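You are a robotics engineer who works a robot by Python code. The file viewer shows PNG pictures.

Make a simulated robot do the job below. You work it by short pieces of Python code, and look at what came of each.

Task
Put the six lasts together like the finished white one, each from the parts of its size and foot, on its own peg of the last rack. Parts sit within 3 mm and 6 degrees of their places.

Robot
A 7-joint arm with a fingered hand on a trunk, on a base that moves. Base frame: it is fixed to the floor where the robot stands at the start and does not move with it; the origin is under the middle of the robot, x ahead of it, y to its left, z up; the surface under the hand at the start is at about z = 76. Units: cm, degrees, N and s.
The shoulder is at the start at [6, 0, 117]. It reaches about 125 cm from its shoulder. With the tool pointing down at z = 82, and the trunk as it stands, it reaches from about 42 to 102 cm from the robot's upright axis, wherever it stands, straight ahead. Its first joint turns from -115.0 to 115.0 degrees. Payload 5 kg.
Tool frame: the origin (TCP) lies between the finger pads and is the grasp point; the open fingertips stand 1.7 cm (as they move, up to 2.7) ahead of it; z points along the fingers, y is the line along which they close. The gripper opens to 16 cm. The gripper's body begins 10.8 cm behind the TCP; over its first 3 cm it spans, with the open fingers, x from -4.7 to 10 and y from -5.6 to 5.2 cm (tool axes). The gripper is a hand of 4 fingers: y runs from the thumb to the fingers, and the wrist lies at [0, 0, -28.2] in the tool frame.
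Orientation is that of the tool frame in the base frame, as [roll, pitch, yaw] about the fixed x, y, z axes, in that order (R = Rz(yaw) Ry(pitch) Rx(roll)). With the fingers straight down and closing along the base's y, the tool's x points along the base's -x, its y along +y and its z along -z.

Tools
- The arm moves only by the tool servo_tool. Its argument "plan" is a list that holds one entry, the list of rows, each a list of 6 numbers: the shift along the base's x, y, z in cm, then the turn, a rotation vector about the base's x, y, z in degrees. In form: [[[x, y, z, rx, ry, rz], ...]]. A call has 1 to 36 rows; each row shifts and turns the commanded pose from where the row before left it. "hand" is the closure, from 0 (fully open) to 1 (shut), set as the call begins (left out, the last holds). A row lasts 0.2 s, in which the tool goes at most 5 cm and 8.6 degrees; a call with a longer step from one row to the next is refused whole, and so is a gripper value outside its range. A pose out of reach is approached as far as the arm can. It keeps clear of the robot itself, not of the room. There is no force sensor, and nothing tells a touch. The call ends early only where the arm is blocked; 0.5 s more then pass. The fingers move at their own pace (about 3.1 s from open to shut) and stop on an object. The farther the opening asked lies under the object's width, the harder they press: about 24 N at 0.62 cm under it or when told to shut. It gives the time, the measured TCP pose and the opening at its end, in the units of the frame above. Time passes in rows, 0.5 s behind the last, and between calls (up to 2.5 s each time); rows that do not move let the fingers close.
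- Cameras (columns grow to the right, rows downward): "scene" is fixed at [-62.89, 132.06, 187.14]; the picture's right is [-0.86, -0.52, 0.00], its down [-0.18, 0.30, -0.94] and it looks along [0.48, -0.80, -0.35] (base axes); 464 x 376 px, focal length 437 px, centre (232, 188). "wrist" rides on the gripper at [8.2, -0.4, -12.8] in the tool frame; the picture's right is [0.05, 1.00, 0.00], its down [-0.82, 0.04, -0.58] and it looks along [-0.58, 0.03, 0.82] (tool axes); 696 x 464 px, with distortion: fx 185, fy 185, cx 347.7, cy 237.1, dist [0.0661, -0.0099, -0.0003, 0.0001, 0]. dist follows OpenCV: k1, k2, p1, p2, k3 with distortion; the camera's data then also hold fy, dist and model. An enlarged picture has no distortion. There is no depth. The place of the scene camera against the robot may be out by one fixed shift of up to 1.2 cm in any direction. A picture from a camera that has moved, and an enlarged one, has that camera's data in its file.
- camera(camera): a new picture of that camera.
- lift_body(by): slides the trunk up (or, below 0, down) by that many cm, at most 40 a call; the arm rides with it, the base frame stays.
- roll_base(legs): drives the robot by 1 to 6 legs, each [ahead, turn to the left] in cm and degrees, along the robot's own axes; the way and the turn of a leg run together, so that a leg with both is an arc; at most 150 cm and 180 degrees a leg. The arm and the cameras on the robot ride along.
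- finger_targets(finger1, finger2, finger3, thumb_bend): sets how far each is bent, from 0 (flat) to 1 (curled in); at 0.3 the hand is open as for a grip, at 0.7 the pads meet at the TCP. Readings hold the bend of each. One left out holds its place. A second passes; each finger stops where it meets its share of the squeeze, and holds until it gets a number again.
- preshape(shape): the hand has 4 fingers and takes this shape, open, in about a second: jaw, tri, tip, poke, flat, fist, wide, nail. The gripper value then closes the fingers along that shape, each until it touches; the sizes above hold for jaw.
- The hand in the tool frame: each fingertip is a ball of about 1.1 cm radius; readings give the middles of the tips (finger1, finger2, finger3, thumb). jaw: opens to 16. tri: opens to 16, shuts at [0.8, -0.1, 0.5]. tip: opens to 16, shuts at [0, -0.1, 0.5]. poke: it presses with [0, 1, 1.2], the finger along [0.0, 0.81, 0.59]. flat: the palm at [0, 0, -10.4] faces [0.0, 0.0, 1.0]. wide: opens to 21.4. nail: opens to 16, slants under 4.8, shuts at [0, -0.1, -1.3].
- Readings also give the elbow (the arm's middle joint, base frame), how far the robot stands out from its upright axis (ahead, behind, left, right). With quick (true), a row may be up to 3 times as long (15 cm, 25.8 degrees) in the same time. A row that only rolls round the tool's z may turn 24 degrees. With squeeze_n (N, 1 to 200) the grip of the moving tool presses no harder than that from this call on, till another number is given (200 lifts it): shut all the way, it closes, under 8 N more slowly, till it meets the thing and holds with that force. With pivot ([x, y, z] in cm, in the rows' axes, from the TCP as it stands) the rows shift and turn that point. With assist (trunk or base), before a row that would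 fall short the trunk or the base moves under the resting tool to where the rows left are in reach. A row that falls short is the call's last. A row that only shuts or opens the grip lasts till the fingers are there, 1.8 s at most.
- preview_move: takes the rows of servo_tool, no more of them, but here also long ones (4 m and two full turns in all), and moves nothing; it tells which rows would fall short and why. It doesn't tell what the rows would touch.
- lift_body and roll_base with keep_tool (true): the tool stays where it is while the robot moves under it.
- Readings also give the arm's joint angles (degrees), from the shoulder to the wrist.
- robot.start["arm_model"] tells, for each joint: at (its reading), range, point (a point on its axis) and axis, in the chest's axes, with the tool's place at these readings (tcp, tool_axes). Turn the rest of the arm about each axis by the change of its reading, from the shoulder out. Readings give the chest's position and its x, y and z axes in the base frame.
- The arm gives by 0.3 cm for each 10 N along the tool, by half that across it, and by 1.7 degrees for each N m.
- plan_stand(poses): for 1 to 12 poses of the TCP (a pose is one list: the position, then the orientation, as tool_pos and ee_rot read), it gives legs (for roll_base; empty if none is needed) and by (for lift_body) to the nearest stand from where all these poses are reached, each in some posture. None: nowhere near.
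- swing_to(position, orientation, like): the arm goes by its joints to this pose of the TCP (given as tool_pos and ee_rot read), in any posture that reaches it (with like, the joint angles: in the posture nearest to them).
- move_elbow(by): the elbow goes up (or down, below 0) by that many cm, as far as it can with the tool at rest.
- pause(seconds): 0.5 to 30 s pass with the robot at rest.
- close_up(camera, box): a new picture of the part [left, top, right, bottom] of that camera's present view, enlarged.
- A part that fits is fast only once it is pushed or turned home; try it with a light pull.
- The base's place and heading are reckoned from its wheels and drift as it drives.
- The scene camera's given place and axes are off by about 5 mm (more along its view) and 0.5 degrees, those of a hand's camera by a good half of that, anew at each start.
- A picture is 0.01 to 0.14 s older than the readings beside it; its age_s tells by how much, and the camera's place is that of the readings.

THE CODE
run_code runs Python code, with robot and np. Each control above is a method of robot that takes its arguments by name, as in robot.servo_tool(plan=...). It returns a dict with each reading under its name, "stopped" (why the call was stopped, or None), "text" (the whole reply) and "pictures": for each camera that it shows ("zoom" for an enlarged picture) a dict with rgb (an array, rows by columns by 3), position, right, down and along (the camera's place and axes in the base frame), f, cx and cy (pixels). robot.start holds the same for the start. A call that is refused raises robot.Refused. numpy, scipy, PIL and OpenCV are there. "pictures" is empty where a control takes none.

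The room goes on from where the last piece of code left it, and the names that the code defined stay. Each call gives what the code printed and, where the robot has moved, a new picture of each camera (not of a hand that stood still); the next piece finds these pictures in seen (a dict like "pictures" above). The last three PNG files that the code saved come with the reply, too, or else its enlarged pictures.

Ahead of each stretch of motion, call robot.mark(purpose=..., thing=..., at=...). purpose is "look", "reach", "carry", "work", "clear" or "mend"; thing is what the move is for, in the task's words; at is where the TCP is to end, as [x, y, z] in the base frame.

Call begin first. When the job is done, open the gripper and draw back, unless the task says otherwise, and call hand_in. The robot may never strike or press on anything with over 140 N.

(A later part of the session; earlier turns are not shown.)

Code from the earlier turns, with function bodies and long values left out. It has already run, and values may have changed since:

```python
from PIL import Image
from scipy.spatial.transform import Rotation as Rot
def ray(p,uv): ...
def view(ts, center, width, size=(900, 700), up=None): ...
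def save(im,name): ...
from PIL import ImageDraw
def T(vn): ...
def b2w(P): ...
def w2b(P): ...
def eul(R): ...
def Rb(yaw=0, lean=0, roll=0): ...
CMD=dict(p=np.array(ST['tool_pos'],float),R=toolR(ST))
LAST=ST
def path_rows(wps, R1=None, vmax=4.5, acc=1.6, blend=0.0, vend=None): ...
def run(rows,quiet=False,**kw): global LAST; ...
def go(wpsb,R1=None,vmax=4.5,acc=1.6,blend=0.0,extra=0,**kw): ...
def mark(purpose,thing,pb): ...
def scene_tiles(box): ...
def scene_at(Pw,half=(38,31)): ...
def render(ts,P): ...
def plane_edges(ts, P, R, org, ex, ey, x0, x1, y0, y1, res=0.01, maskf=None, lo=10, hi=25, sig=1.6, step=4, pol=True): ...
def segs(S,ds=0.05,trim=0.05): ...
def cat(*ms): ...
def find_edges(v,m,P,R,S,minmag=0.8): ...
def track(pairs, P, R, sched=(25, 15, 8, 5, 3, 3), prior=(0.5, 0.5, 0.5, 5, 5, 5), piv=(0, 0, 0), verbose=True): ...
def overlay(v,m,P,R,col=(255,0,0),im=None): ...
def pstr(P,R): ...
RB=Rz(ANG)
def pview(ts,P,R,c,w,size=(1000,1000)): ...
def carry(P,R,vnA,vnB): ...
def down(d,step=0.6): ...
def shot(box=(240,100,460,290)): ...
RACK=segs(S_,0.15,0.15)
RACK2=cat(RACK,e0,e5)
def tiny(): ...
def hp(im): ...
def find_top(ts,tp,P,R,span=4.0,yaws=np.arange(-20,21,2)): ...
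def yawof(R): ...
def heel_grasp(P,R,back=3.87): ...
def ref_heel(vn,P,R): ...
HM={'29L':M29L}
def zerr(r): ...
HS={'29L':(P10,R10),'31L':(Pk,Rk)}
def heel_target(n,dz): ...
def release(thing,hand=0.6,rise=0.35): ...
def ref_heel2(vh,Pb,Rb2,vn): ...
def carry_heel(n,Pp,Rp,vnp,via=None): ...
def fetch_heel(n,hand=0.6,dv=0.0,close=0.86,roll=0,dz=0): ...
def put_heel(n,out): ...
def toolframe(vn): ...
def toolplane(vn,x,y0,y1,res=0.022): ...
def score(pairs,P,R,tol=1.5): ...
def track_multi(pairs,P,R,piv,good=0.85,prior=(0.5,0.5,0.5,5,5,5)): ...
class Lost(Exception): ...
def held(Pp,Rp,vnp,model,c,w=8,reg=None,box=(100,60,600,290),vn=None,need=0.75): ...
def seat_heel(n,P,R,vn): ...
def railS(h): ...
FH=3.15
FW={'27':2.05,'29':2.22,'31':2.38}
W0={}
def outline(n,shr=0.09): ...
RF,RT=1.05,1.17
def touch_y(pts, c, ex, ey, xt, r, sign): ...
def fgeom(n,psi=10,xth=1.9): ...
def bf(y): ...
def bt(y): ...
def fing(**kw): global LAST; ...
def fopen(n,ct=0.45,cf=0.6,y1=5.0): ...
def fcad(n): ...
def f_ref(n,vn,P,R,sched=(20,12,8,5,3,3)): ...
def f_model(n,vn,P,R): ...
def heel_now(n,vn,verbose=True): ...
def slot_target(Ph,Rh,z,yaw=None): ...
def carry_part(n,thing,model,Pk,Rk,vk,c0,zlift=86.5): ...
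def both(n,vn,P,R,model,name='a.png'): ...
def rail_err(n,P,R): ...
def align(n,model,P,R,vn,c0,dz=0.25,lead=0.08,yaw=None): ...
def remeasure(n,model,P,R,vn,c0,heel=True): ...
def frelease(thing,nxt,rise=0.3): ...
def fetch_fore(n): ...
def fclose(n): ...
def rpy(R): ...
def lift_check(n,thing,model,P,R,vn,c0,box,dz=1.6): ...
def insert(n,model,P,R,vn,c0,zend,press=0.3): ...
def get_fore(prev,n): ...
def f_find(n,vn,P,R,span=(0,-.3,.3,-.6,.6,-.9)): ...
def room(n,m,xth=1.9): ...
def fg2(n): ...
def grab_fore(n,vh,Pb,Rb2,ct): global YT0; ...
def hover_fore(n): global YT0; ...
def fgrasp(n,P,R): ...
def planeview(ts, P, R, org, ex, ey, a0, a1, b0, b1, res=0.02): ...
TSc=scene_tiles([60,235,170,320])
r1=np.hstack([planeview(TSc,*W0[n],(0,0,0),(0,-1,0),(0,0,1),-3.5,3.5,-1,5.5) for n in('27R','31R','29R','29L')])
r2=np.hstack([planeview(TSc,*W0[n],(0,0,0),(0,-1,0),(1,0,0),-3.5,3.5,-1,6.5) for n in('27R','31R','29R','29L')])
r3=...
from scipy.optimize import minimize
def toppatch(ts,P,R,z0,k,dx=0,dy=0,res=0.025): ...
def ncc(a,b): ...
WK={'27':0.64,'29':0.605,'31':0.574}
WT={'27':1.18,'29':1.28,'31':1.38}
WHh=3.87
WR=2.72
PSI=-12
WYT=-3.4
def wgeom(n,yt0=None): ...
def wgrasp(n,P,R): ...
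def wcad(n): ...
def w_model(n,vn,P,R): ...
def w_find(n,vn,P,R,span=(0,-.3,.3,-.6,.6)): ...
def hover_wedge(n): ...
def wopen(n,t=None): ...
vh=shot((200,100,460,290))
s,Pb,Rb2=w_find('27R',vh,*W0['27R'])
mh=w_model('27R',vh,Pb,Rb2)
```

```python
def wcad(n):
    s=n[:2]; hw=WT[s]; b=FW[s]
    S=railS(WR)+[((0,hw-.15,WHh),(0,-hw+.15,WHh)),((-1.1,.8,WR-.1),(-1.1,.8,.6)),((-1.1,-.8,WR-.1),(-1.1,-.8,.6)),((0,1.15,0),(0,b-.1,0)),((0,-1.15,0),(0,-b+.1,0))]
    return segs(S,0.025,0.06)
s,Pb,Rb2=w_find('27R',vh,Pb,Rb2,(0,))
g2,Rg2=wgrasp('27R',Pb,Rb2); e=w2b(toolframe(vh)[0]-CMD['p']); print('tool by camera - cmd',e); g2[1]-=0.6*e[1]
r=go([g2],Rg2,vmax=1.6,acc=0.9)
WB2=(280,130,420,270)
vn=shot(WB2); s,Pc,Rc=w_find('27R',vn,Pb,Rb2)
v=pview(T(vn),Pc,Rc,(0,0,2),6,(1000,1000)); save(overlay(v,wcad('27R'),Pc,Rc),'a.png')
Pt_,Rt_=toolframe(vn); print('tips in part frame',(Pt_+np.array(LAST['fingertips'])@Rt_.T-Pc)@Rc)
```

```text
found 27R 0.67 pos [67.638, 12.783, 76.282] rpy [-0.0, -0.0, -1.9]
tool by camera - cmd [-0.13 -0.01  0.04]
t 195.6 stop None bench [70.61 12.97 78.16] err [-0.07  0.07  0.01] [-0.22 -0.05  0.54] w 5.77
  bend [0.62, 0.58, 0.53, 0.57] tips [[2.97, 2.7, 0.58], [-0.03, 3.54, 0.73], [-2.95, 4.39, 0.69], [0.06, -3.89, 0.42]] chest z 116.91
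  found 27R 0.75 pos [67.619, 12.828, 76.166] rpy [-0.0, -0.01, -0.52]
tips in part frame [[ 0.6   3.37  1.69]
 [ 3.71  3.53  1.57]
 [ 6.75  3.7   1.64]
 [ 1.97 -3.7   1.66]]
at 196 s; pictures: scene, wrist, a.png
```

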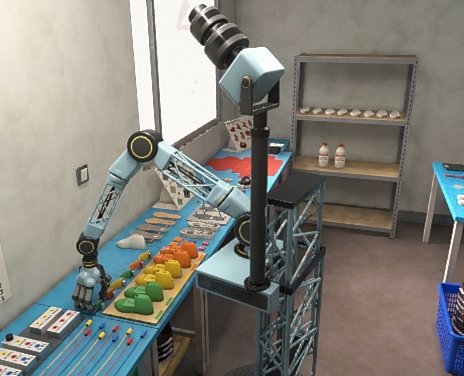

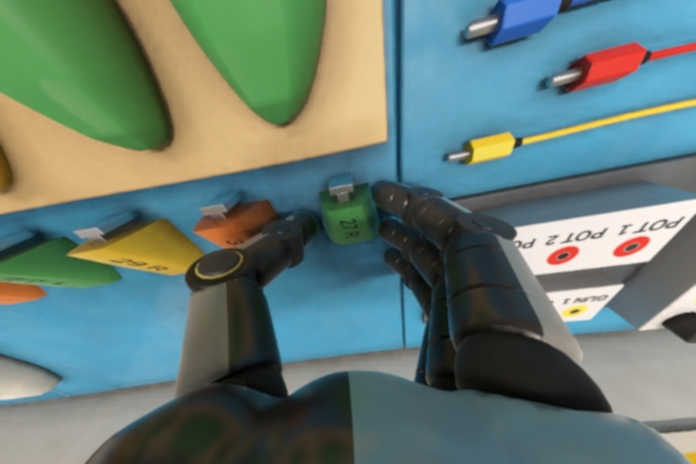

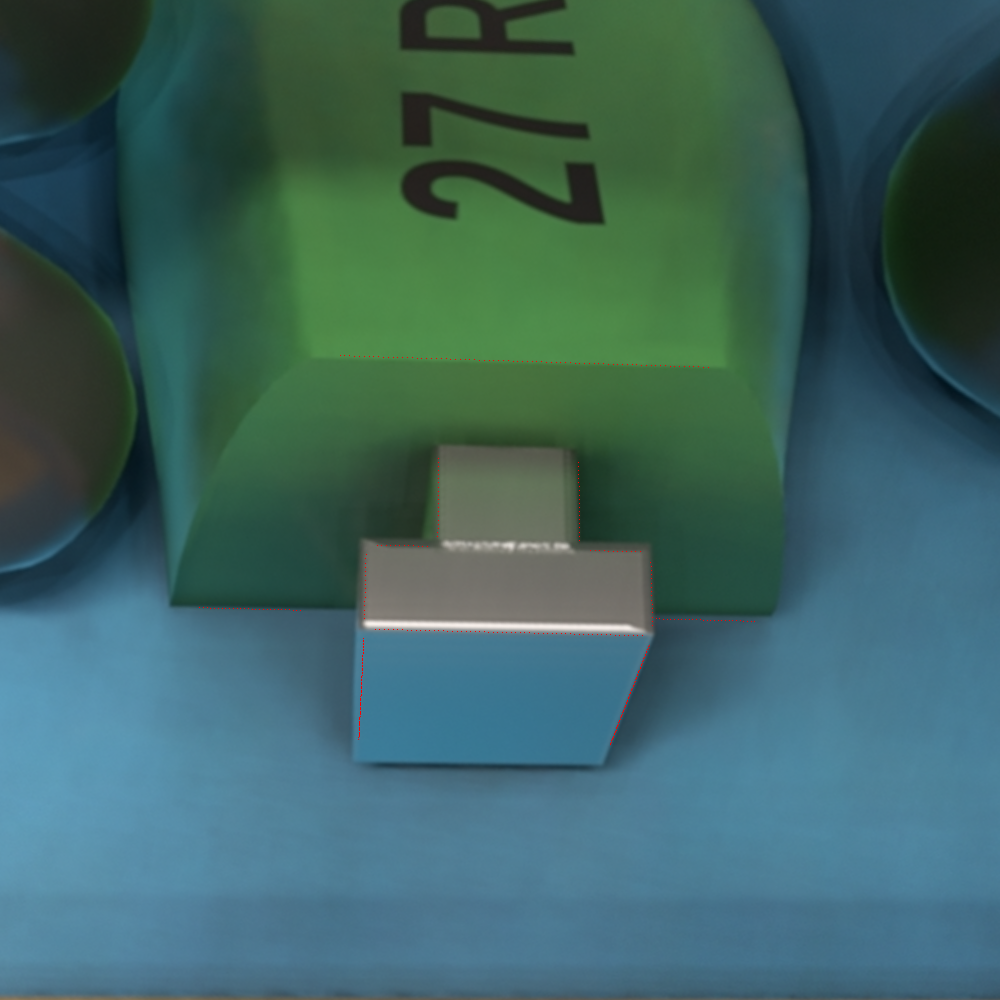

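```python
def w_view(vn,P,R): return pview(T(vn),P,R,(0,0,2.5),10,(700,700))
vA,vB=w_view(vn,Pc,Rc),w_view(vh,Pc,Rc); out=[]
for WR in(2.6,2.7,2.8,2.9):
    for WHh in(3.8,3.9,4.0):
        m=wcad('27R'); s=0; ps=[]
        for v in(vA,vB):
            P,R=track([(v,m,3)],Pc,RB,sched=(6,4,3,3),prior=(.3,.3,.3,.03,.03,2),piv=(0,0,3),verbose=False)
            q,nn,ok,off=find_edges(v,m,P,R,3); s+=np.mean(np.where(ok,np.minimum(abs(off),1.5),1.5)); ps.append(pstr(P,R))
        out.append((round(s,3),WR,WHh,ps))
out.sort()
for o in out[:4]: print(o)
WR,WHh=out[0][1:3]; tiny()
```

```text
(np.float64(1.02), 2.8, 3.8, ['pos [67.503, 12.882, 76.451] rpy [-0.0, -0.0, -0.02]', 'pos [67.627, 12.816, 76.307] rpy [-0.0, -0.0, -0.05]'])
(np.float64(1.128), 2.9, 3.9, ['pos [67.532, 12.847, 76.308] rpy [-0.0, -0.0, -1.74]', 'pos [67.622, 12.816, 76.215] rpy [-0.0, 0.0, -0.08]'])
(np.float64(1.183), 2.7, 3.8, ['pos [67.594, 12.846, 76.272] rpy [-0.0, -0.0, -0.13]', 'pos [67.648, 12.789, 76.274] rpy [-0.0, 0.0, -1.33]'])
(np.float64(1.233), 2.9, 3.8, ['pos [67.519, 12.871, 76.42] rpy [-0.0, -0.0, -0.43]', 'pos [67.59, 12.836, 76.381] rpy [-0.0, -0.0, 0.68]'])
at 196 s; pictures: t.png
```

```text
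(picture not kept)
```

```python
WR,WHh=2.8,3.82
def w_find(n,vn,P,R,span=(0,-.3,.3,-.6,.6)):
    v=w_view(vn,P,R); best=None; pr=[(v,wcad(n),3)]
    for dy in span:
        for dz in(0,0.15,-0.15):
            Pb,Rb2=track(pr,P+R@[0,dy,dz],R,sched=(14,8,5,3,3),prior=(.3,.3,.1,.03,.03,1),piv=(0,0,3),verbose=False); s=score(pr,Pb,Rb2,1.0)
            if best is None or s>best[0]: best=(s,Pb,Rb2)
        if best[0]>0.7: break
    print('  found',n,'%.2f'%best[0],pstr(*best[1:])); return best
def w_model(n,vn,P,R):
    k=WK[n[:2]]; q=np.hypot(1,k)
    txt=plane_edges(T(vn),P,R,(0,0,WHh),(1/q,0,-k/q),(0,1,0),0.8,5.4,-1.0,1.0,0.01,lo=15,hi=30,step=5,sig=2.0)
    m=wcad(n); v=pview(T(vn),P,R,(1,0,2.5),10)
    # snap the drawn edges to the picture so that the model is exact for this view
    qq,nn,ok,off=find_edges(v,m,P,R,4); X=P+m['pts']@R.T; d=ray(v,qq); dep=(X-v['position'])@v['along']
    Xn=v['position']+d*dep[:,None]; m2=dict(pts=((Xn-P)@R)[ok],tan=m['tan'][ok],nrm=m['nrm'][ok])
    return cat(m2,txt)
def wclose(n):
    g=wgeom(n); return dict(finger1=bf(g['y1']-0.9),finger2=bf(g['y2']-0.9),thumb_bend=bt(g['yt']+0.7))
def track_wide(Pp,Rp,vnp,model,c,box):
    vn=shot(box); P,R=carry(Pp,Rp,vnp,vn); v=pview(T(vn),P,R,c,10); best=None
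    for dy,rl in((0,0),(0.5,-2),(0.9,-3),(-0.5,0)):
        s,Pn,Rn=track_multi([(v,model,3)],P+R@[0,dy,0],R@Rot.from_euler('x',rl,degrees=True).as_matrix(),c,good=0.8)
        if best is None or s>best[0]: best=(s,Pn,Rn)
        if s>0.8: break
    print(vn,'match %.2f'%best[0],pstr(*best[1:]),'(if fixed',pstr(P,R),')')
    if best[0]<0.7: save(overlay(v,model,*best[1:]),'a.png'); raise Lost(vn)
    return best[1],best[2],vn
s,Pc,Rc=w_find('27R',vn,b2w([67.52,12.87,76.42]),RB)
WM={'27R':w_model('27R',vn,Pc,Rc)}; WC=(1,0,2.5)
fing(**wclose('27R'))
Pk,Rk,vk=track_wide(Pc,Rc,vn,WM['27R'],WC,WB2)
Pk,Rk,vk=lift_check('27R','instep wedge 27 R to its last',WM['27R'],Pk,Rk,vk,WC,WB2,1.2)
save(overlay(pview(T(vk),Pk,Rk,WC,10,(700,700)),WM['27R'],Pk,Rk),'a.png')
```

```text
found 27R 0.76 pos [67.504, 12.88, 76.436] rpy [-0.0, -0.0, -0.09]
t 196.9 stop None bench [70.55 12.79 78.35] err [-0.12 -0.11  0.2 ] [-0.12 -0.07  0.24] w 4.43
  bend [0.62, 0.59, 0.53, 0.64] tips [[3.03, 2.43, 0.92], [-0.07, 3.11, 0.94], [-2.95, 4.39, 0.69], [0.05, -2.74, 0.5]] chest z 116.92
w95 match 0.98 pos [67.721, 12.898, 76.477] rpy [-1.64, -0.31, 1.08] (if fixed pos [67.652, 12.797, 76.645] rpy [0.1, -0.13, -0.5] )
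t 197.8 stop None bench [70.66 12.95 79.49] err [-0.02  0.06  0.14] [-0.22 -0.05  0.04] w 4.43
  bend [0.61, 0.58, 0.53, 0.64] tips [[2.99, 2.6, 1.0], [0.0, 3.26, 1.02], [-2.95, 4.39, 0.69], [0.04, -2.55, 0.38]] chest z 116.91
w96 match 0.95 pos [67.741, 13.089, 77.529] rpy [-5.5, 0.04, 1.47]  (if fixed in hand: pos [67.68, 12.916, 77.525] rpy [-1.79, -0.25, 1.06] )
at 198 s; pictures: scene, wrist, a.png
```

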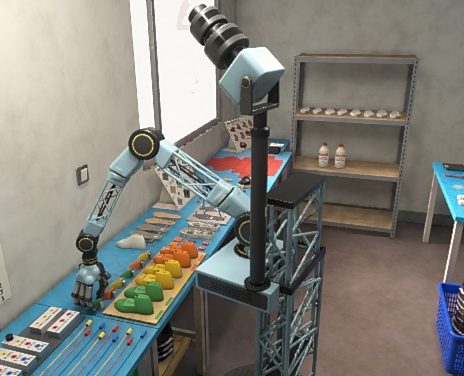

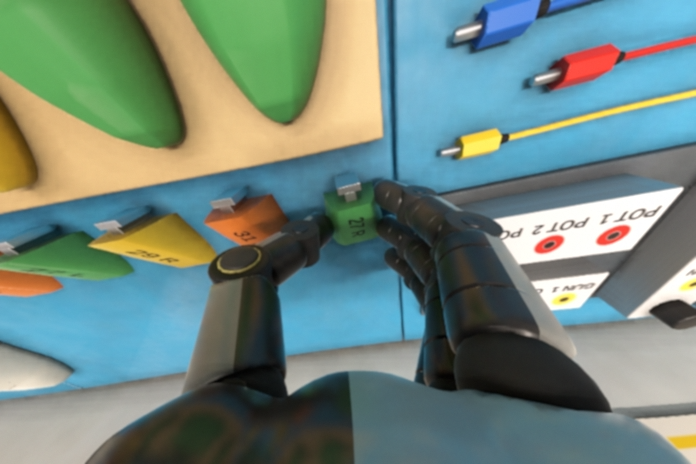

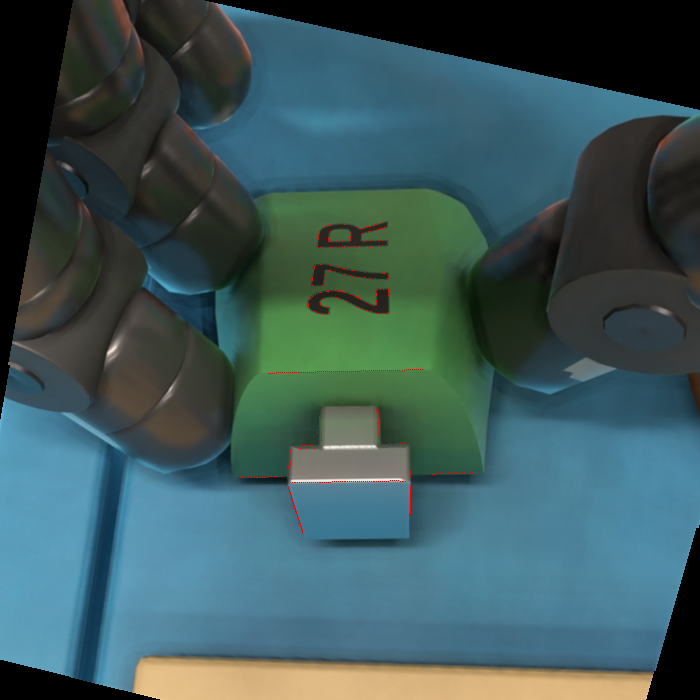

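```python
Pk,Rk,vk=carry_part('27R','instep wedge 27 R to its last',WM['27R'],Pk,Rk,vk,WC)
Pt_,Rt_=toolframe(vk); print('tips in part frame',(Pt_+np.array(LAST['fingertips'])@Rt_.T-Pk)@Rk)
v=pview(T(vk),Pk,Rk,(-1,0,1),12,(700,700)); save(overlay(v,HM['27R'],*HS['27R'],(255,0,0),overlay(v,WM['27R'],Pk,Rk)),'a.png')
```

```text
t 200.1 stop None bench [54.72  1.21 87.68] err [-0.11  0.04  0.17] [-0.24 -0.05  0.04] w 4.42
  bend [0.61, 0.58, 0.53, 0.64] tips [[2.99, 2.6, 1.0], [0.0, 3.26, 1.02], [-2.95, 4.39, 0.69], [0.04, -2.55, 0.38]] chest z 116.91
w97 match 0.97 pos [51.94, 1.811, 85.622] rpy [-0.05, 0.28, -0.05]  (if fixed in hand: pos [51.931, 1.807, 85.621] rpy [0.06, 0.15, -0.14] )
  heel 27R match 0.79 pos [51.878, 1.615, 77.587] rpy [0.01, 0.01, 0.14]
  rail off slot [0.01 0.2  0.  ]
tips in part frame [[ 0.69  2.81  1.45]
 [ 3.74  2.66  1.46]
 [ 6.88  2.92  1.87]
 [ 2.17 -2.97  1.37]]
at 200 s; pictures: scene, wrist, a.png
```

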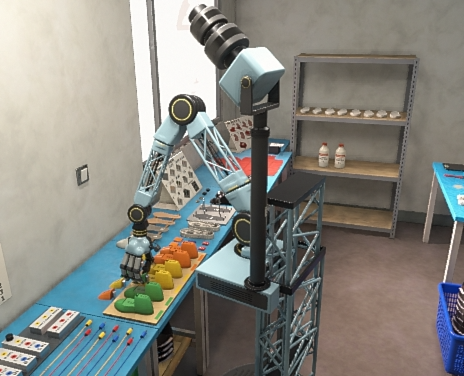

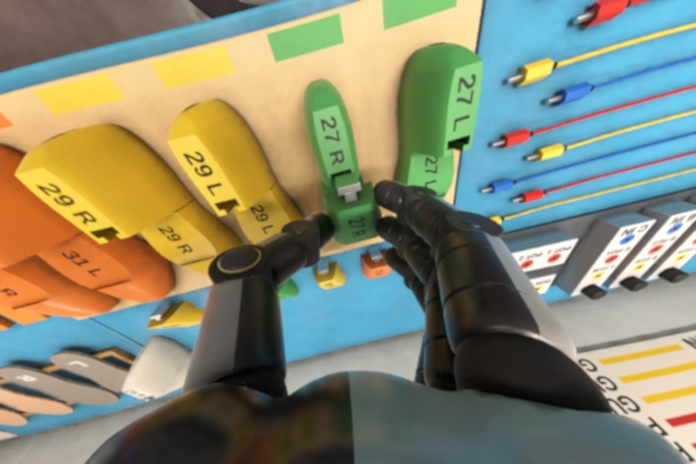

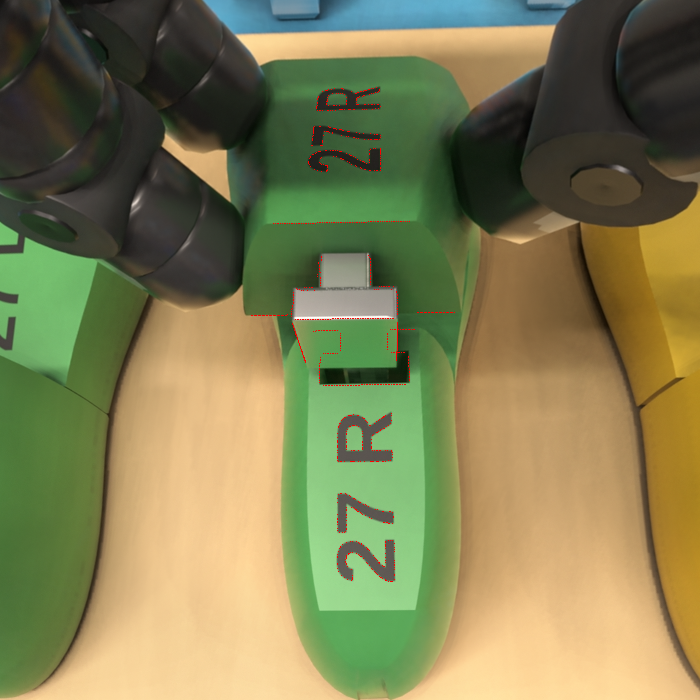

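```python
def txt_only(m):
    k=np.abs(m['nrm']).sum(1)>0; return {a:b[k] for a,b in m.items()}
def top_only(m):
    k=(np.abs(m['nrm']).sum(1)>0)|((m['pts'][:,2]>3.6)&(m['pts'][:,0]>-0.1)); return {a:b[k] for a,b in m.items()}
def put_wedge(n,P,R,vn):
    P,R,vn=insert(n,WM[n],P,R,vn,WC,77.6+FH)
    v=pview(T(vn),P,R,(1.5,0,3),10); s,P,R=track_multi([(v,top_only(WM[n]),3)],P,R,(2,0,2.5),good=0.8,prior=(.3,.3,.3,1,1,2))
    Ph,Rh=HS[n]; print('  wedge',n,'match %.2f'%s,pstr(P,R),'in heel frame',Rh.T@(P-Ph))
    return P,R,vn
WS={}
Pk,Rk,vk=put_wedge('27R',Pk,Rk,vk); WS['27R']=(Pk,Rk)
```

```text
shift [ 0.02 -0.2  -0.39] turn [ 0.05 -0.28  0.05]
t 200.9 stop None bench [54.74  1.01 87.14] err [-0.11  0.04  0.02] [-0.08 -0.14 -0.11] w 4.42
  bend [0.61, 0.58, 0.53, 0.64] tips [[2.99, 2.6, 1.0], [0.0, 3.26, 1.02], [-2.95, 4.39, 0.69], [0.04, -2.55, 0.38]] chest z 116.91
w98 match 0.94 pos [51.935, 1.527, 85.151] rpy [0.14, -0.25, 0.01]  (if fixed in hand: pos [51.932, 1.528, 85.156] rpy [0.16, -0.24, -0.01] )
  heel 27R match 0.78 pos [51.856, 1.608, 77.598] rpy [0.0, 0.01, 0.22]
  rail off slot [ 0.03 -0.08 -0.  ] above top 0.17
t 202.0 stop None bench [54.78  0.9  86.47] err [-0.09 -0.12  0.02] [-0.08 -0.14 -0.11] w 4.42
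  bend [0.61, 0.58, 0.53, 0.64] tips [[2.99, 2.6, 1.0], [0.0, 3.26, 1.02], [-2.95, 4.39, 0.69], [0.04, -2.55, 0.38]] chest z 116.91
w99 match 0.94 pos [51.929, 1.307, 84.246] rpy [0.0, -0.11, 0.08]  (if fixed in hand: pos [51.937, 1.305, 84.234] rpy [-0.02, -0.2, 0.07] )
  heel 27R match 0.78 pos [51.855, 1.351, 77.526] rpy [-0.01, -0.0, -0.07]
  rail off slot [ 0.02 -0.05 -0.  ] above top -0.66
  shift [-0.02  0.04 -0.41] turn [-0.    0.11 -0.08]
t 204.1 stop None bench [54.81  1.04 83.  ] err [-0.04 -0.03  0.35] [ 0.02 -0.28  0.07] w 4.42
  bend [0.61, 0.58, 0.53, 0.64] tips [[2.99, 2.6, 1.0], [0.0, 3.26, 1.02], [-2.95, 4.39, 0.69], [-0.01, -2.37, 0.4]] chest z 116.94
  seated, if fixed in hand pos [51.917, 1.677, 81.062] rpy [0.17, -0.24, 0.02] z give 0.33
  heel 27R match 0.91 pos [51.895, 1.649, 77.66] rpy [-0.01, -0.1, 0.1]
  wedge 27R match 0.93 pos [51.937, 1.726, 81.116] rpy [-0.02, -0.19, -0.11] in heel frame [0.05 0.08 3.46]
at 204 s; pictures: scene, wrist, a.png
```

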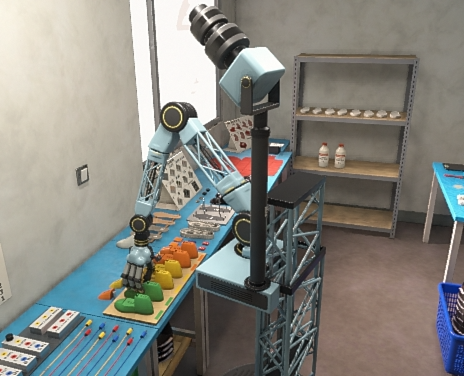

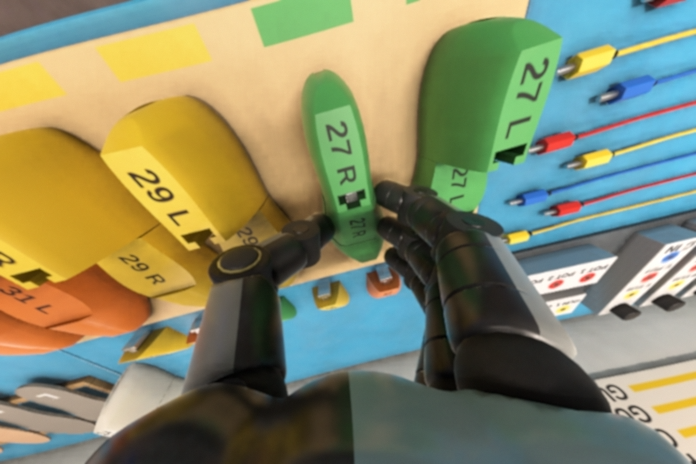

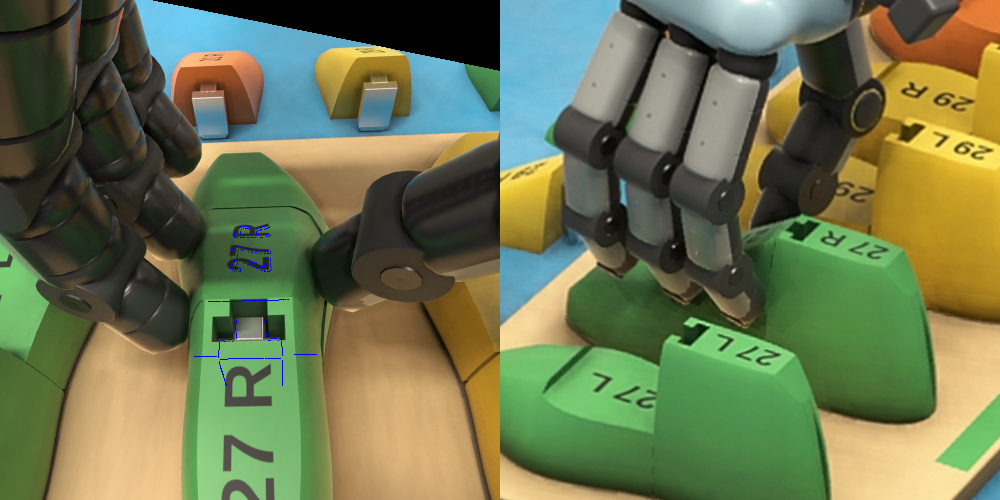

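```python
def wrelease(prev,nxt):
    mark('clear','instep wedge %s %s'%(prev[:2],prev[2]),w2b(CMD['p'])+[0,0,5])
    run(down(-0.3,0.3),quiet=True); fing(**wopen(nxt,LAST['fingertips']))
wrelease('27R','31R'); hover_wedge('31R')
vh=shot((200,100,460,290)); s,Pb,Rb2=w_find('31R',vh,*W0['31R'])
ts=scene_at(b2w([54,3,81]),(38,31)); tw=scene_at(b2w([82,-38.7,80]),(38,31))
save(np.hstack([view(ts,b2w([53.5,1.6,82]),16,(750,600),up=[0,0,1])['rgb'],view(tw,b2w([82,-38.7,80.8]),16,(750,600),up=[0,0,1])['rgb']]),'a.png')
```

```text
t 205.5 stop None bench [54.81  1.05 82.98] err [-0.04 -0.02  0.03] [-0.07 -0.25  0.07] w 6.55
  bend [0.57, 0.54, 0.53, 0.57] tips [[2.98, 3.5, 0.73], [-0.05, 4.32, 0.68], [-2.95, 4.39, 0.69], [0.01, -3.93, 0.33]] chest z 116.91
t 207.7 stop None bench [70.45  4.03 82.42] err [-0.09  0.03  0.02] [0.   0.   0.09] w 6.45
  bend [0.58, 0.54, 0.53, 0.57] tips [[2.98, 3.5, 0.73], [-0.05, 4.32, 0.68], [-2.95, 4.39, 0.69], [0.01, -3.93, 0.33]] chest z 116.96
  found 31R 0.75 pos [67.456, 3.925, 76.281] rpy [-0.0, -0.0, -0.17]
at 208 s; pictures: scene, wrist, a.png
```

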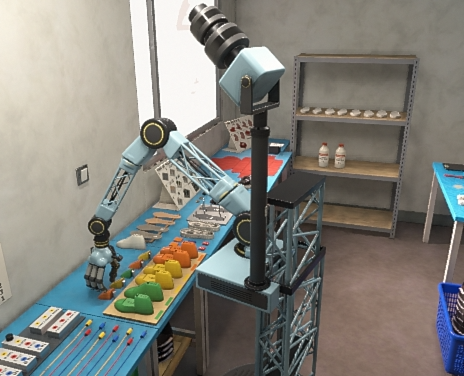

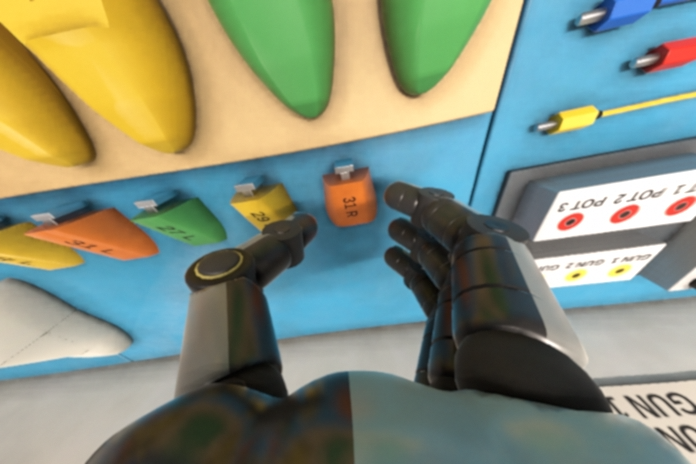

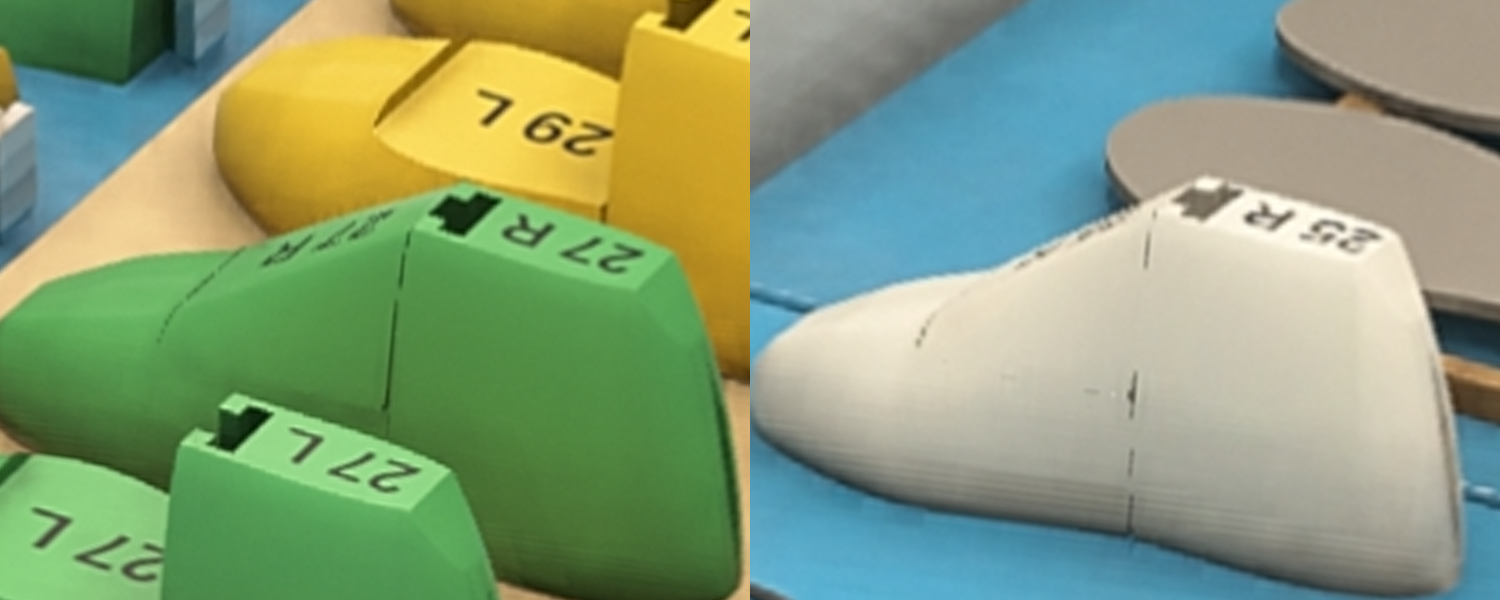

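```python
def grab_wedge(n,vh,Pb,Rb2):
    g2,Rg2=wgrasp(n,Pb,Rb2); e=w2b(toolframe(vh)[0]-CMD['p']); g2[1]-=0.6*e[1]
    if np.linalg.norm((g2-w2b(CMD['p']))[:2])>0.7: raise Lost('moved')
    r=go([g2],Rg2,vmax=1.6,acc=0.9)
    if zerr(r)>0.35: raise Lost('blocked')
    vn=shot(WB2); s,Pc,Rc=w_find(n,vn,Pb,Rb2)
    if s<0.6: raise Lost(vn)
    WM[n]=w_model(n,vn,Pc,Rc); fing(**wclose(n))
    P,R,vn=track_wide(Pc,Rc,vn,WM[n],WC,WB2); th='instep wedge %s %s to its last'%(n[:2],n[2])
    mark('carry',th,w2b(slot_target(*HS[n],83)[0])+[2.9,0,0]); run(down(-1.4,0.7))
    P,R,vn=track_wide(P,R,vn,WM[n],WC,WB2); globals().update(Pk=P,Rk=R,vk=vn)
    if abs(rpy(R)[1])>5 or abs(rpy(R)[0])>9: raise Lost('sag')
    return carry_part(n,th,WM[n],P,R,vn,WC)
Pk,Rk,vk=grab_wedge('31R',vh,Pb,Rb2); tiny()
```

```text
t 209.2 stop None bench [70.36  3.92 78.32] err [-0.13 -0.04  0.17] [-0.02 -0.1   0.21] w 6.45
  bend [0.58, 0.54, 0.53, 0.57] tips [[2.98, 3.5, 0.73], [-0.05, 4.32, 0.68], [-2.95, 4.39, 0.69], [0.01, -3.93, 0.33]] chest z 116.96
  found 31R 0.74 pos [67.568, 4.095, 76.292] rpy [-0.0, -0.01, 0.03]
t 210.4 stop None bench [70.38  3.85 78.36] err [-0.11 -0.11  0.21] [ 0.08 -0.12  0.11] w 4.87
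  bend [0.6, 0.57, 0.53, 0.64] tips [[2.9, 2.88, 0.89], [0.05, 3.67, 0.83], [-2.95, 4.39, 0.69], [0.06, -2.62, 0.46]] chest z 116.96
w103 match 0.99 pos [67.481, 4.164, 76.399] rpy [-0.91, -0.14, 2.4] (if fixed pos [67.444, 4.009, 76.56] rpy [0.09, 0.01, -0.02] )
t 211.2 stop None bench [70.44  3.93 79.6 ] err [-0.05 -0.03  0.05] [-0.36 -0.23  0.11] w 4.87
  bend [0.59, 0.56, 0.53, 0.64] tips [[2.98, 3.11, 0.88], [0.01, 3.68, 0.82], [-2.95, 4.39, 0.69], [-0.04, -2.57, 0.41]] chest z 116.95
w104 match 0.97 pos [67.613, 4.269, 77.466] rpy [-3.89, -0.64, 2.79] (if fixed pos [67.567, 4.129, 77.496] rpy [-1.28, -0.36, 2.52] )
t 214.6 stop None bench [ 54.51 -37.11  87.67] err [-0.04 -0.08 -0.07] [-0.29  0.05  0.33] w 4.87
  bend [0.59, 0.56, 0.53, 0.64] tips [[2.98, 3.11, 0.88], [0.01, 3.68, 0.82], [-2.95, 4.39, 0.69], [-0.04, -2.57, 0.41]] chest z 117.0
w105 match 0.99 pos [51.709, -36.361, 85.692] rpy [-0.33, 0.62, 0.36]  (if fixed in hand: pos [51.694, -36.366, 85.693] rpy [-0.08, 0.39, 0.19] )
  heel 31R match 0.77 pos [51.628, -36.326, 77.617] rpy [0.0, 0.0, 0.27]
  rail off slot [ 0.03 -0.04  0.01]
at 215 s; pictures: scene, wrist, t.png
```

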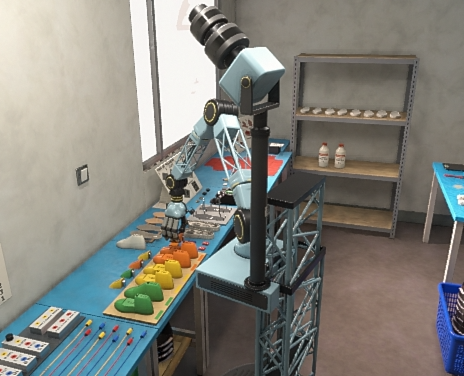

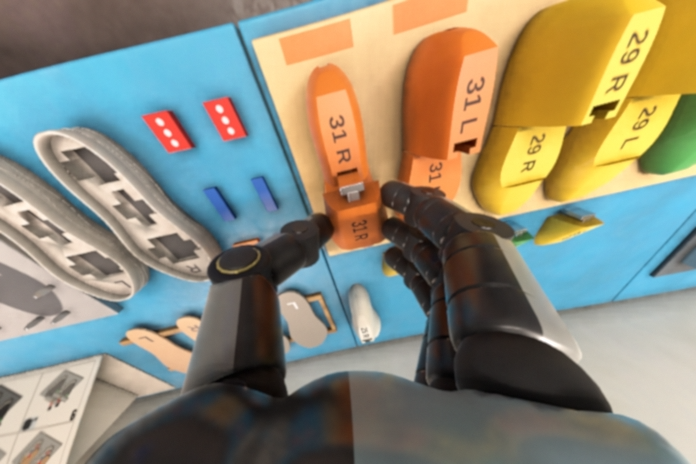

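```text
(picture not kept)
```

```python
def seated(n):
    (P,R),(Ph,Rh)=WS[n],HS[n]; d=Rh.T@(P-Ph); return 3.0<d[2]<3.6 and np.abs(rpy(R)).max()<2
def next_wedge(prev,n):
    wrelease(prev,n); hover_wedge(n)
    vh=shot((260,110,430,270)); s,Pb,Rb2=w_find(n,vh,*W0[n])
    if s<0.6: raise Lost(vh)
    return grab_wedge(n,vh,Pb,Rb2)
Pk,Rk,vk=put_wedge('31R',Pk,Rk,vk); WS['31R']=(Pk,Rk)
if seated('31R'): Pk,Rk,vk=next_wedge('31R','29R')
```

```text
shift [-0.02  0.01 -0.42] turn [ 0.34 -0.62 -0.36]
t 215.3 stop None bench [ 54.44 -37.1   87.35] err [-0.09 -0.08  0.03] [-0.39 -0.01  0.18] w 4.87
  bend [0.59, 0.56, 0.53, 0.64] tips [[2.98, 3.11, 0.88], [0.01, 3.68, 0.82], [-2.95, 4.39, 0.69], [-0.04, -2.57, 0.41]] chest z 117.0
w106 match 0.99 pos [51.655, -36.29, 85.231] rpy [0.02, -0.12, -0.19]  (if fixed in hand: pos [51.656, -36.29, 85.231] rpy [0.05, -0.12, -0.19] )
  heel 31R match 0.76 pos [51.6, -36.338, 77.552] rpy [0.0, 0.03, 0.21]
  rail off slot [ 0.    0.05 -0.  ] above top 0.30
t 216.7 stop None bench [ 54.7  -37.01  86.45] err [ 0.14  0.05 -0.07] [-0.39 -0.01  0.18] w 4.86
  bend [0.59, 0.56, 0.53, 0.64] tips [[2.98, 3.11, 0.88], [0.01, 3.68, 0.82], [-2.95, 4.39, 0.69], [-0.04, -2.57, 0.41]] chest z 117.0
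w107 match 0.97 pos [51.662, -36.278, 84.491] rpy [-0.29, 0.04, 0.01]  (if fixed in hand: pos [51.665, -36.275, 84.476] rpy [-0.06, -0.21, -0.16] )
  heel 31R match 0.77 pos [51.59, -36.333, 77.577] rpy [-0.0, 0.02, 0.2]
  rail off slot [0.02 0.06 0.  ] above top -0.47
  shift [-0.02 -0.07 -0.4 ] turn [ 0.29 -0.04 -0.01]
t 219.1 stop None bench [ 54.54 -37.15  82.98] err [ 0.   -0.02  0.5 ] [ 0.04 -0.37  0.28] w 4.97
  bend [0.59, 0.57, 0.53, 0.63] tips [[3.01, 2.96, 0.9], [0.01, 3.68, 0.82], [-2.95, 4.39, 0.69], [-0.04, -2.68, 0.41]] chest z 117.02
  seated, if fixed in hand pos [51.764, -36.318, 80.978] rpy [0.26, -0.31, 0.19] z give 0.57
  heel 31R match 0.83 pos [51.685, -36.344, 77.683] rpy [-0.01, -0.13, 0.14]
  wedge 31R match 0.88 pos [51.791, -36.298, 80.999] rpy [0.03, -0.23, -0.0] in heel frame [0.11 0.05 3.32]
t 220.7 stop None bench [ 54.48 -37.03  82.93] err [-0.06  0.1   0.15] [-0.09 -0.44  0.08] w 6.34
  bend [0.59, 0.55, 0.53, 0.57] tips [[2.94, 3.38, 0.75], [-0.04, 4.14, 0.63], [-2.95, 4.39, 0.69], [0.05, -3.96, 0.48]] chest z 117.0
t 223.8 stop None bench [70.45 -4.56 82.5 ] err [-0.19 -0.01  0.1 ] [-0.02 -0.1   0.08] w 6.3
  bend [0.59, 0.55, 0.53, 0.57] tips [[2.94, 3.38, 0.75], [-0.04, 4.14, 0.63], [-2.95, 4.39, 0.69], [0.04, -3.94, 0.51]] chest z 117.07
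  found 29R 0.74 pos [67.517, -4.626, 76.309] rpy [-0.0, -0.0, -0.13]
t 225.2 stop None bench [70.52 -4.58 78.26] err [-0.03 -0.    0.11] [ 0.08 -0.12  0.17] w 6.3
  bend [0.59, 0.55, 0.53, 0.57] tips [[2.94, 3.38, 0.75], [-0.04, 4.14, 0.63], [-2.95, 4.39, 0.69], [0.04, -3.94, 0.51]] chest z 117.06
  found 29R 0.76 pos [67.532, -4.672, 76.212] rpy [-0.0, -0.01, 0.02]
t 226.3 stop None bench [70.5  -4.73 78.45] err [-0.05 -0.15  0.3 ] [ 0.1  -0.02 -0.03] w 4.66
  bend [0.62, 0.58, 0.53, 0.63] tips [[3.02, 2.64, 0.85], [-0.02, 3.31, 0.91], [-2.95, 4.39, 0.69], [0.07, -2.78, 0.36]] chest z 117.07
w111 match 0.99 pos [67.684, -4.512, 76.278] rpy [-2.44, -0.38, 2.58] (if fixed pos [67.546, -4.636, 76.362] rpy [0.13, -0.14, -0.03] )
t 227.1 stop None bench [70.49 -4.55 79.64] err [-0.06  0.03  0.09] [-0.34 -0.13  0.17] w 4.65
  bend [0.6, 0.57, 0.53, 0.63] tips [[3.0, 2.8, 1.03], [0.01, 3.49, 0.94], [-2.95, 4.39, 0.69], [0.03, -2.5, 0.4]] chest z 117.06
w112 match 0.96 pos [67.674, -4.167, 77.452] rpy [-6.72, -0.22, 2.92] (if fixed pos [67.625, -4.371, 77.448] rpy [-2.93, -0.38, 2.63] )
t 229.6 stop None bench [ 54.48 -18.26  87.85] err [-0.17 -0.06  0.12] [-0.44 -0.35  0.37] w 4.65
  bend [0.6, 0.57, 0.53, 0.63] tips [[3.0, 2.8, 1.03], [0.01, 3.49, 0.94], [-2.95, 4.39, 0.69], [0.03, -2.5, 0.4]] chest z 117.06
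w113 match 0.92 pos [51.957, -17.601, 85.888] rpy [-0.15, -0.08, 0.27]  (if fixed in hand: pos [51.941, -17.608, 85.9] rpy [-0.15, -0.11, 0.19] )
  heel 29R match 0.79 pos [51.804, -17.475, 77.758] rpy [0.01, -0.04, 0.37]
  rail off slot [ 0.11 -0.12 -0.  ]
at 230 s; pictures: scene, wrist, a.png
```

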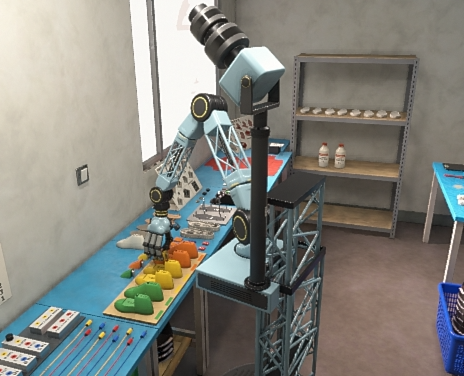

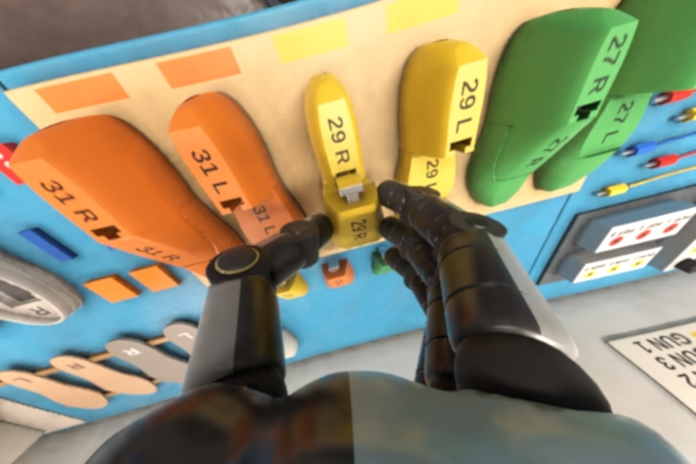

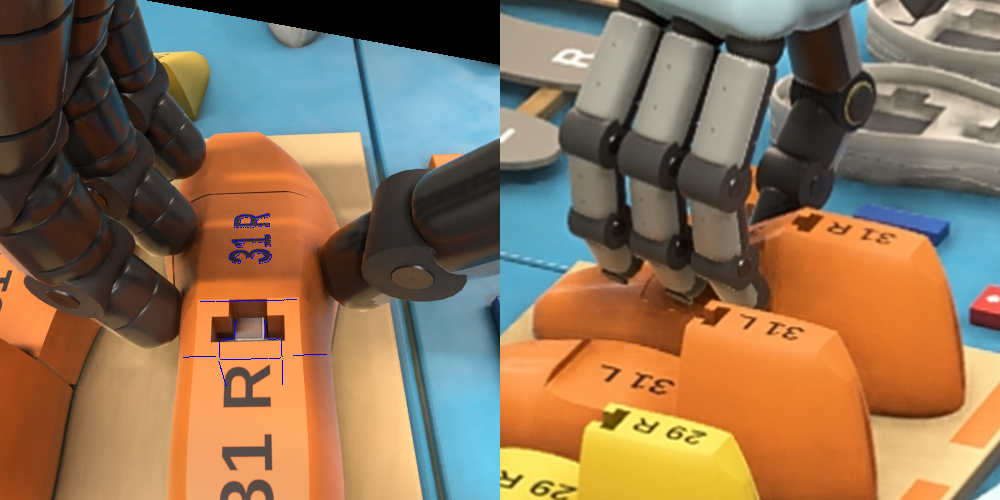

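```python
RACK2_full=RACK2; RACK2=RACK
Pk,Rk,vk=put_wedge('29R',Pk,Rk,vk); WS['29R']=(Pk,Rk)
if seated('29R'): Pk,Rk,vk=next_wedge('29R','27L')
```

```text
shift [-0.07  0.11 -0.51] turn [ 0.15  0.08 -0.27]
t 230.6 stop None bench [ 54.5  -18.02  87.29] err [-0.08  0.07  0.06] [-0.23 -0.21  0.14] w 4.65
  bend [0.6, 0.57, 0.53, 0.63] tips [[3.0, 2.8, 1.03], [0.01, 3.49, 0.94], [-2.95, 4.39, 0.69], [0.03, -2.5, 0.4]] chest z 117.06
w114 match 0.96 pos [51.891, -17.283, 85.12] rpy [0.52, 0.1, 0.07]  (if fixed in hand: pos [51.893, -17.285, 85.117] rpy [0.32, 0.09, -0.03] )
  heel 29R match 0.79 pos [51.741, -17.407, 77.602] rpy [0.0, 0.0, 0.27]
  rail off slot [0.1  0.13 0.  ] above top 0.14
t 231.8 stop None bench [ 54.5  -18.31  86.93] err [-0.04 -0.11  0.34] [-0.23 -0.21  0.14] w 4.65
  bend [0.6, 0.57, 0.53, 0.63] tips [[3.04, 2.91, 1.04], [0.01, 3.49, 0.94], [-2.95, 4.39, 0.69], [0.04, -2.5, 0.34]] chest z 117.07
w115 match 0.89 pos [51.816, -17.555, 84.46] rpy [0.08, 0.1, -0.03]  (if fixed in hand: pos [51.8, -17.576, 84.446] rpy [0.58, 0.04, 0.01] )
  heel 29R match 0.80 pos [51.689, -17.515, 77.535] rpy [0.0, 0.02, -0.22]
  rail off slot [ 0.07 -0.04  0.  ] above top -0.45
  shift [-0.08  0.04 -0.39] turn [-0.08 -0.1   0.03]
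t 234.3 stop None bench [ 54.42 -18.13  83.03] err [-0.04  0.02  0.45] [-0.01 -0.35  0.1 ] w 4.73
  bend [0.6, 0.57, 0.53, 0.63] tips [[2.99, 2.85, 0.91], [-0.01, 3.5, 0.94], [-2.95, 4.39, 0.69], [0.0, -2.55, 0.36]] chest z 117.08
  seated, if fixed in hand pos [51.871, -17.373, 80.937] rpy [0.18, 0.14, -0.08] z give 0.10
  heel 29R match 0.83 pos [51.735, -17.45, 77.705] rpy [0.01, -0.03, -0.26]
  wedge 29R match 0.90 pos [51.913, -17.347, 80.939] rpy [0.06, -0.07, -0.28] in heel frame [0.18 0.11 3.23]
t 235.8 stop None bench [ 54.27 -18.21  83.08] err [-0.19 -0.06  0.2 ] [-0.18 -0.2   0.21] w 6.2
  bend [0.6, 0.56, 0.53, 0.57] tips [[3.0, 2.92, 0.7], [0.0, 3.85, 0.7], [-2.95, 4.39, 0.69], [-0.01, -4.09, 0.55]] chest z 117.06
t 238.1 stop None bench [ 70.83 -13.16  82.58] err [ 0.1  -0.07  0.18] [-0.17  0.14 -0.02] w 6.06
  bend [0.6, 0.56, 0.53, 0.57] tips [[3.0, 2.92, 0.7], [0.04, 3.75, 0.58], [-2.95, 4.39, 0.69], [0.02, -3.87, 0.47]] chest z 117.07
  found 27L 0.78 pos [67.738, -13.393, 76.256] rpy [0.0, 0.0, -0.56]
t 239.4 stop None bench [ 70.75 -13.29  78.24] err [-0.03 -0.15  0.09] [-0.17  0.14  0.4 ] w 6.06
  bend [0.6, 0.56, 0.53, 0.57] tips [[3.0, 2.92, 0.7], [0.04, 3.75, 0.58], [-2.95, 4.39, 0.69], [0.02, -3.87, 0.47]] chest z 117.06
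  found 27L 0.80 pos [67.683, -13.405, 76.292] rpy [-0.0, -0.0, -0.47]
t 240.6 stop None bench [ 70.77 -13.22  78.54] err [-0.   -0.08  0.39] [-0.12 -0.08  0.4 ] w 4.48
  bend [0.63, 0.6, 0.53, 0.63] tips [[2.96, 2.3, 0.83], [0.01, 2.87, 0.82], [-2.95, 4.39, 0.69], [-0.01, -2.76, 0.42]] chest z 117.07
w119 match 0.98 pos [67.692, -13.219, 76.353] rpy [-1.19, -0.09, 3.39] (if fixed pos [67.668, -13.303, 76.403] rpy [0.05, -0.13, -0.64] )
t 241.4 stop None bench [ 70.7  -13.27  79.66] err [-0.08 -0.14  0.11] [-0.22 -0.05  0.4 ] w 4.49
  bend [0.62, 0.59, 0.53, 0.63] tips [[3.0, 2.51, 0.96], [0.01, 3.13, 0.95], [-2.95, 4.39, 0.69], [-0.12, -2.51, 0.38]] chest z 117.06
w120 match 0.94 pos [67.611, -13.051, 77.835] rpy [-4.42, 1.11, 3.99] (if fixed pos [67.593, -13.207, 77.766] rpy [-1.31, -0.1, 3.47] )
t 244.1 stop None bench [54.91 10.47 87.5 ] err [-0.12 -0.14  0.03] [-0.11 -0.17 -0.07] w 4.48
  bend [0.62, 0.59, 0.53, 0.63] tips [[3.0, 2.51, 0.96], [0.01, 3.13, 0.95], [-2.95, 4.39, 0.69], [-0.12, -2.51, 0.38]] chest z 117.02
w121 match 0.97 pos [51.965, 11.032, 85.533] rpy [-0.2, 0.4, -0.09]  (if fixed in hand: pos [51.958, 11.027, 85.53] rpy [0.17, -0.02, -0.36] )
  heel 27L match 0.75 pos [51.857, 11.049, 77.598] rpy [0.0, -0.02, 0.18]
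  rail off slot [ 0.06 -0.01  0.01]
at 244 s; pictures: scene, wrist, a.png
```

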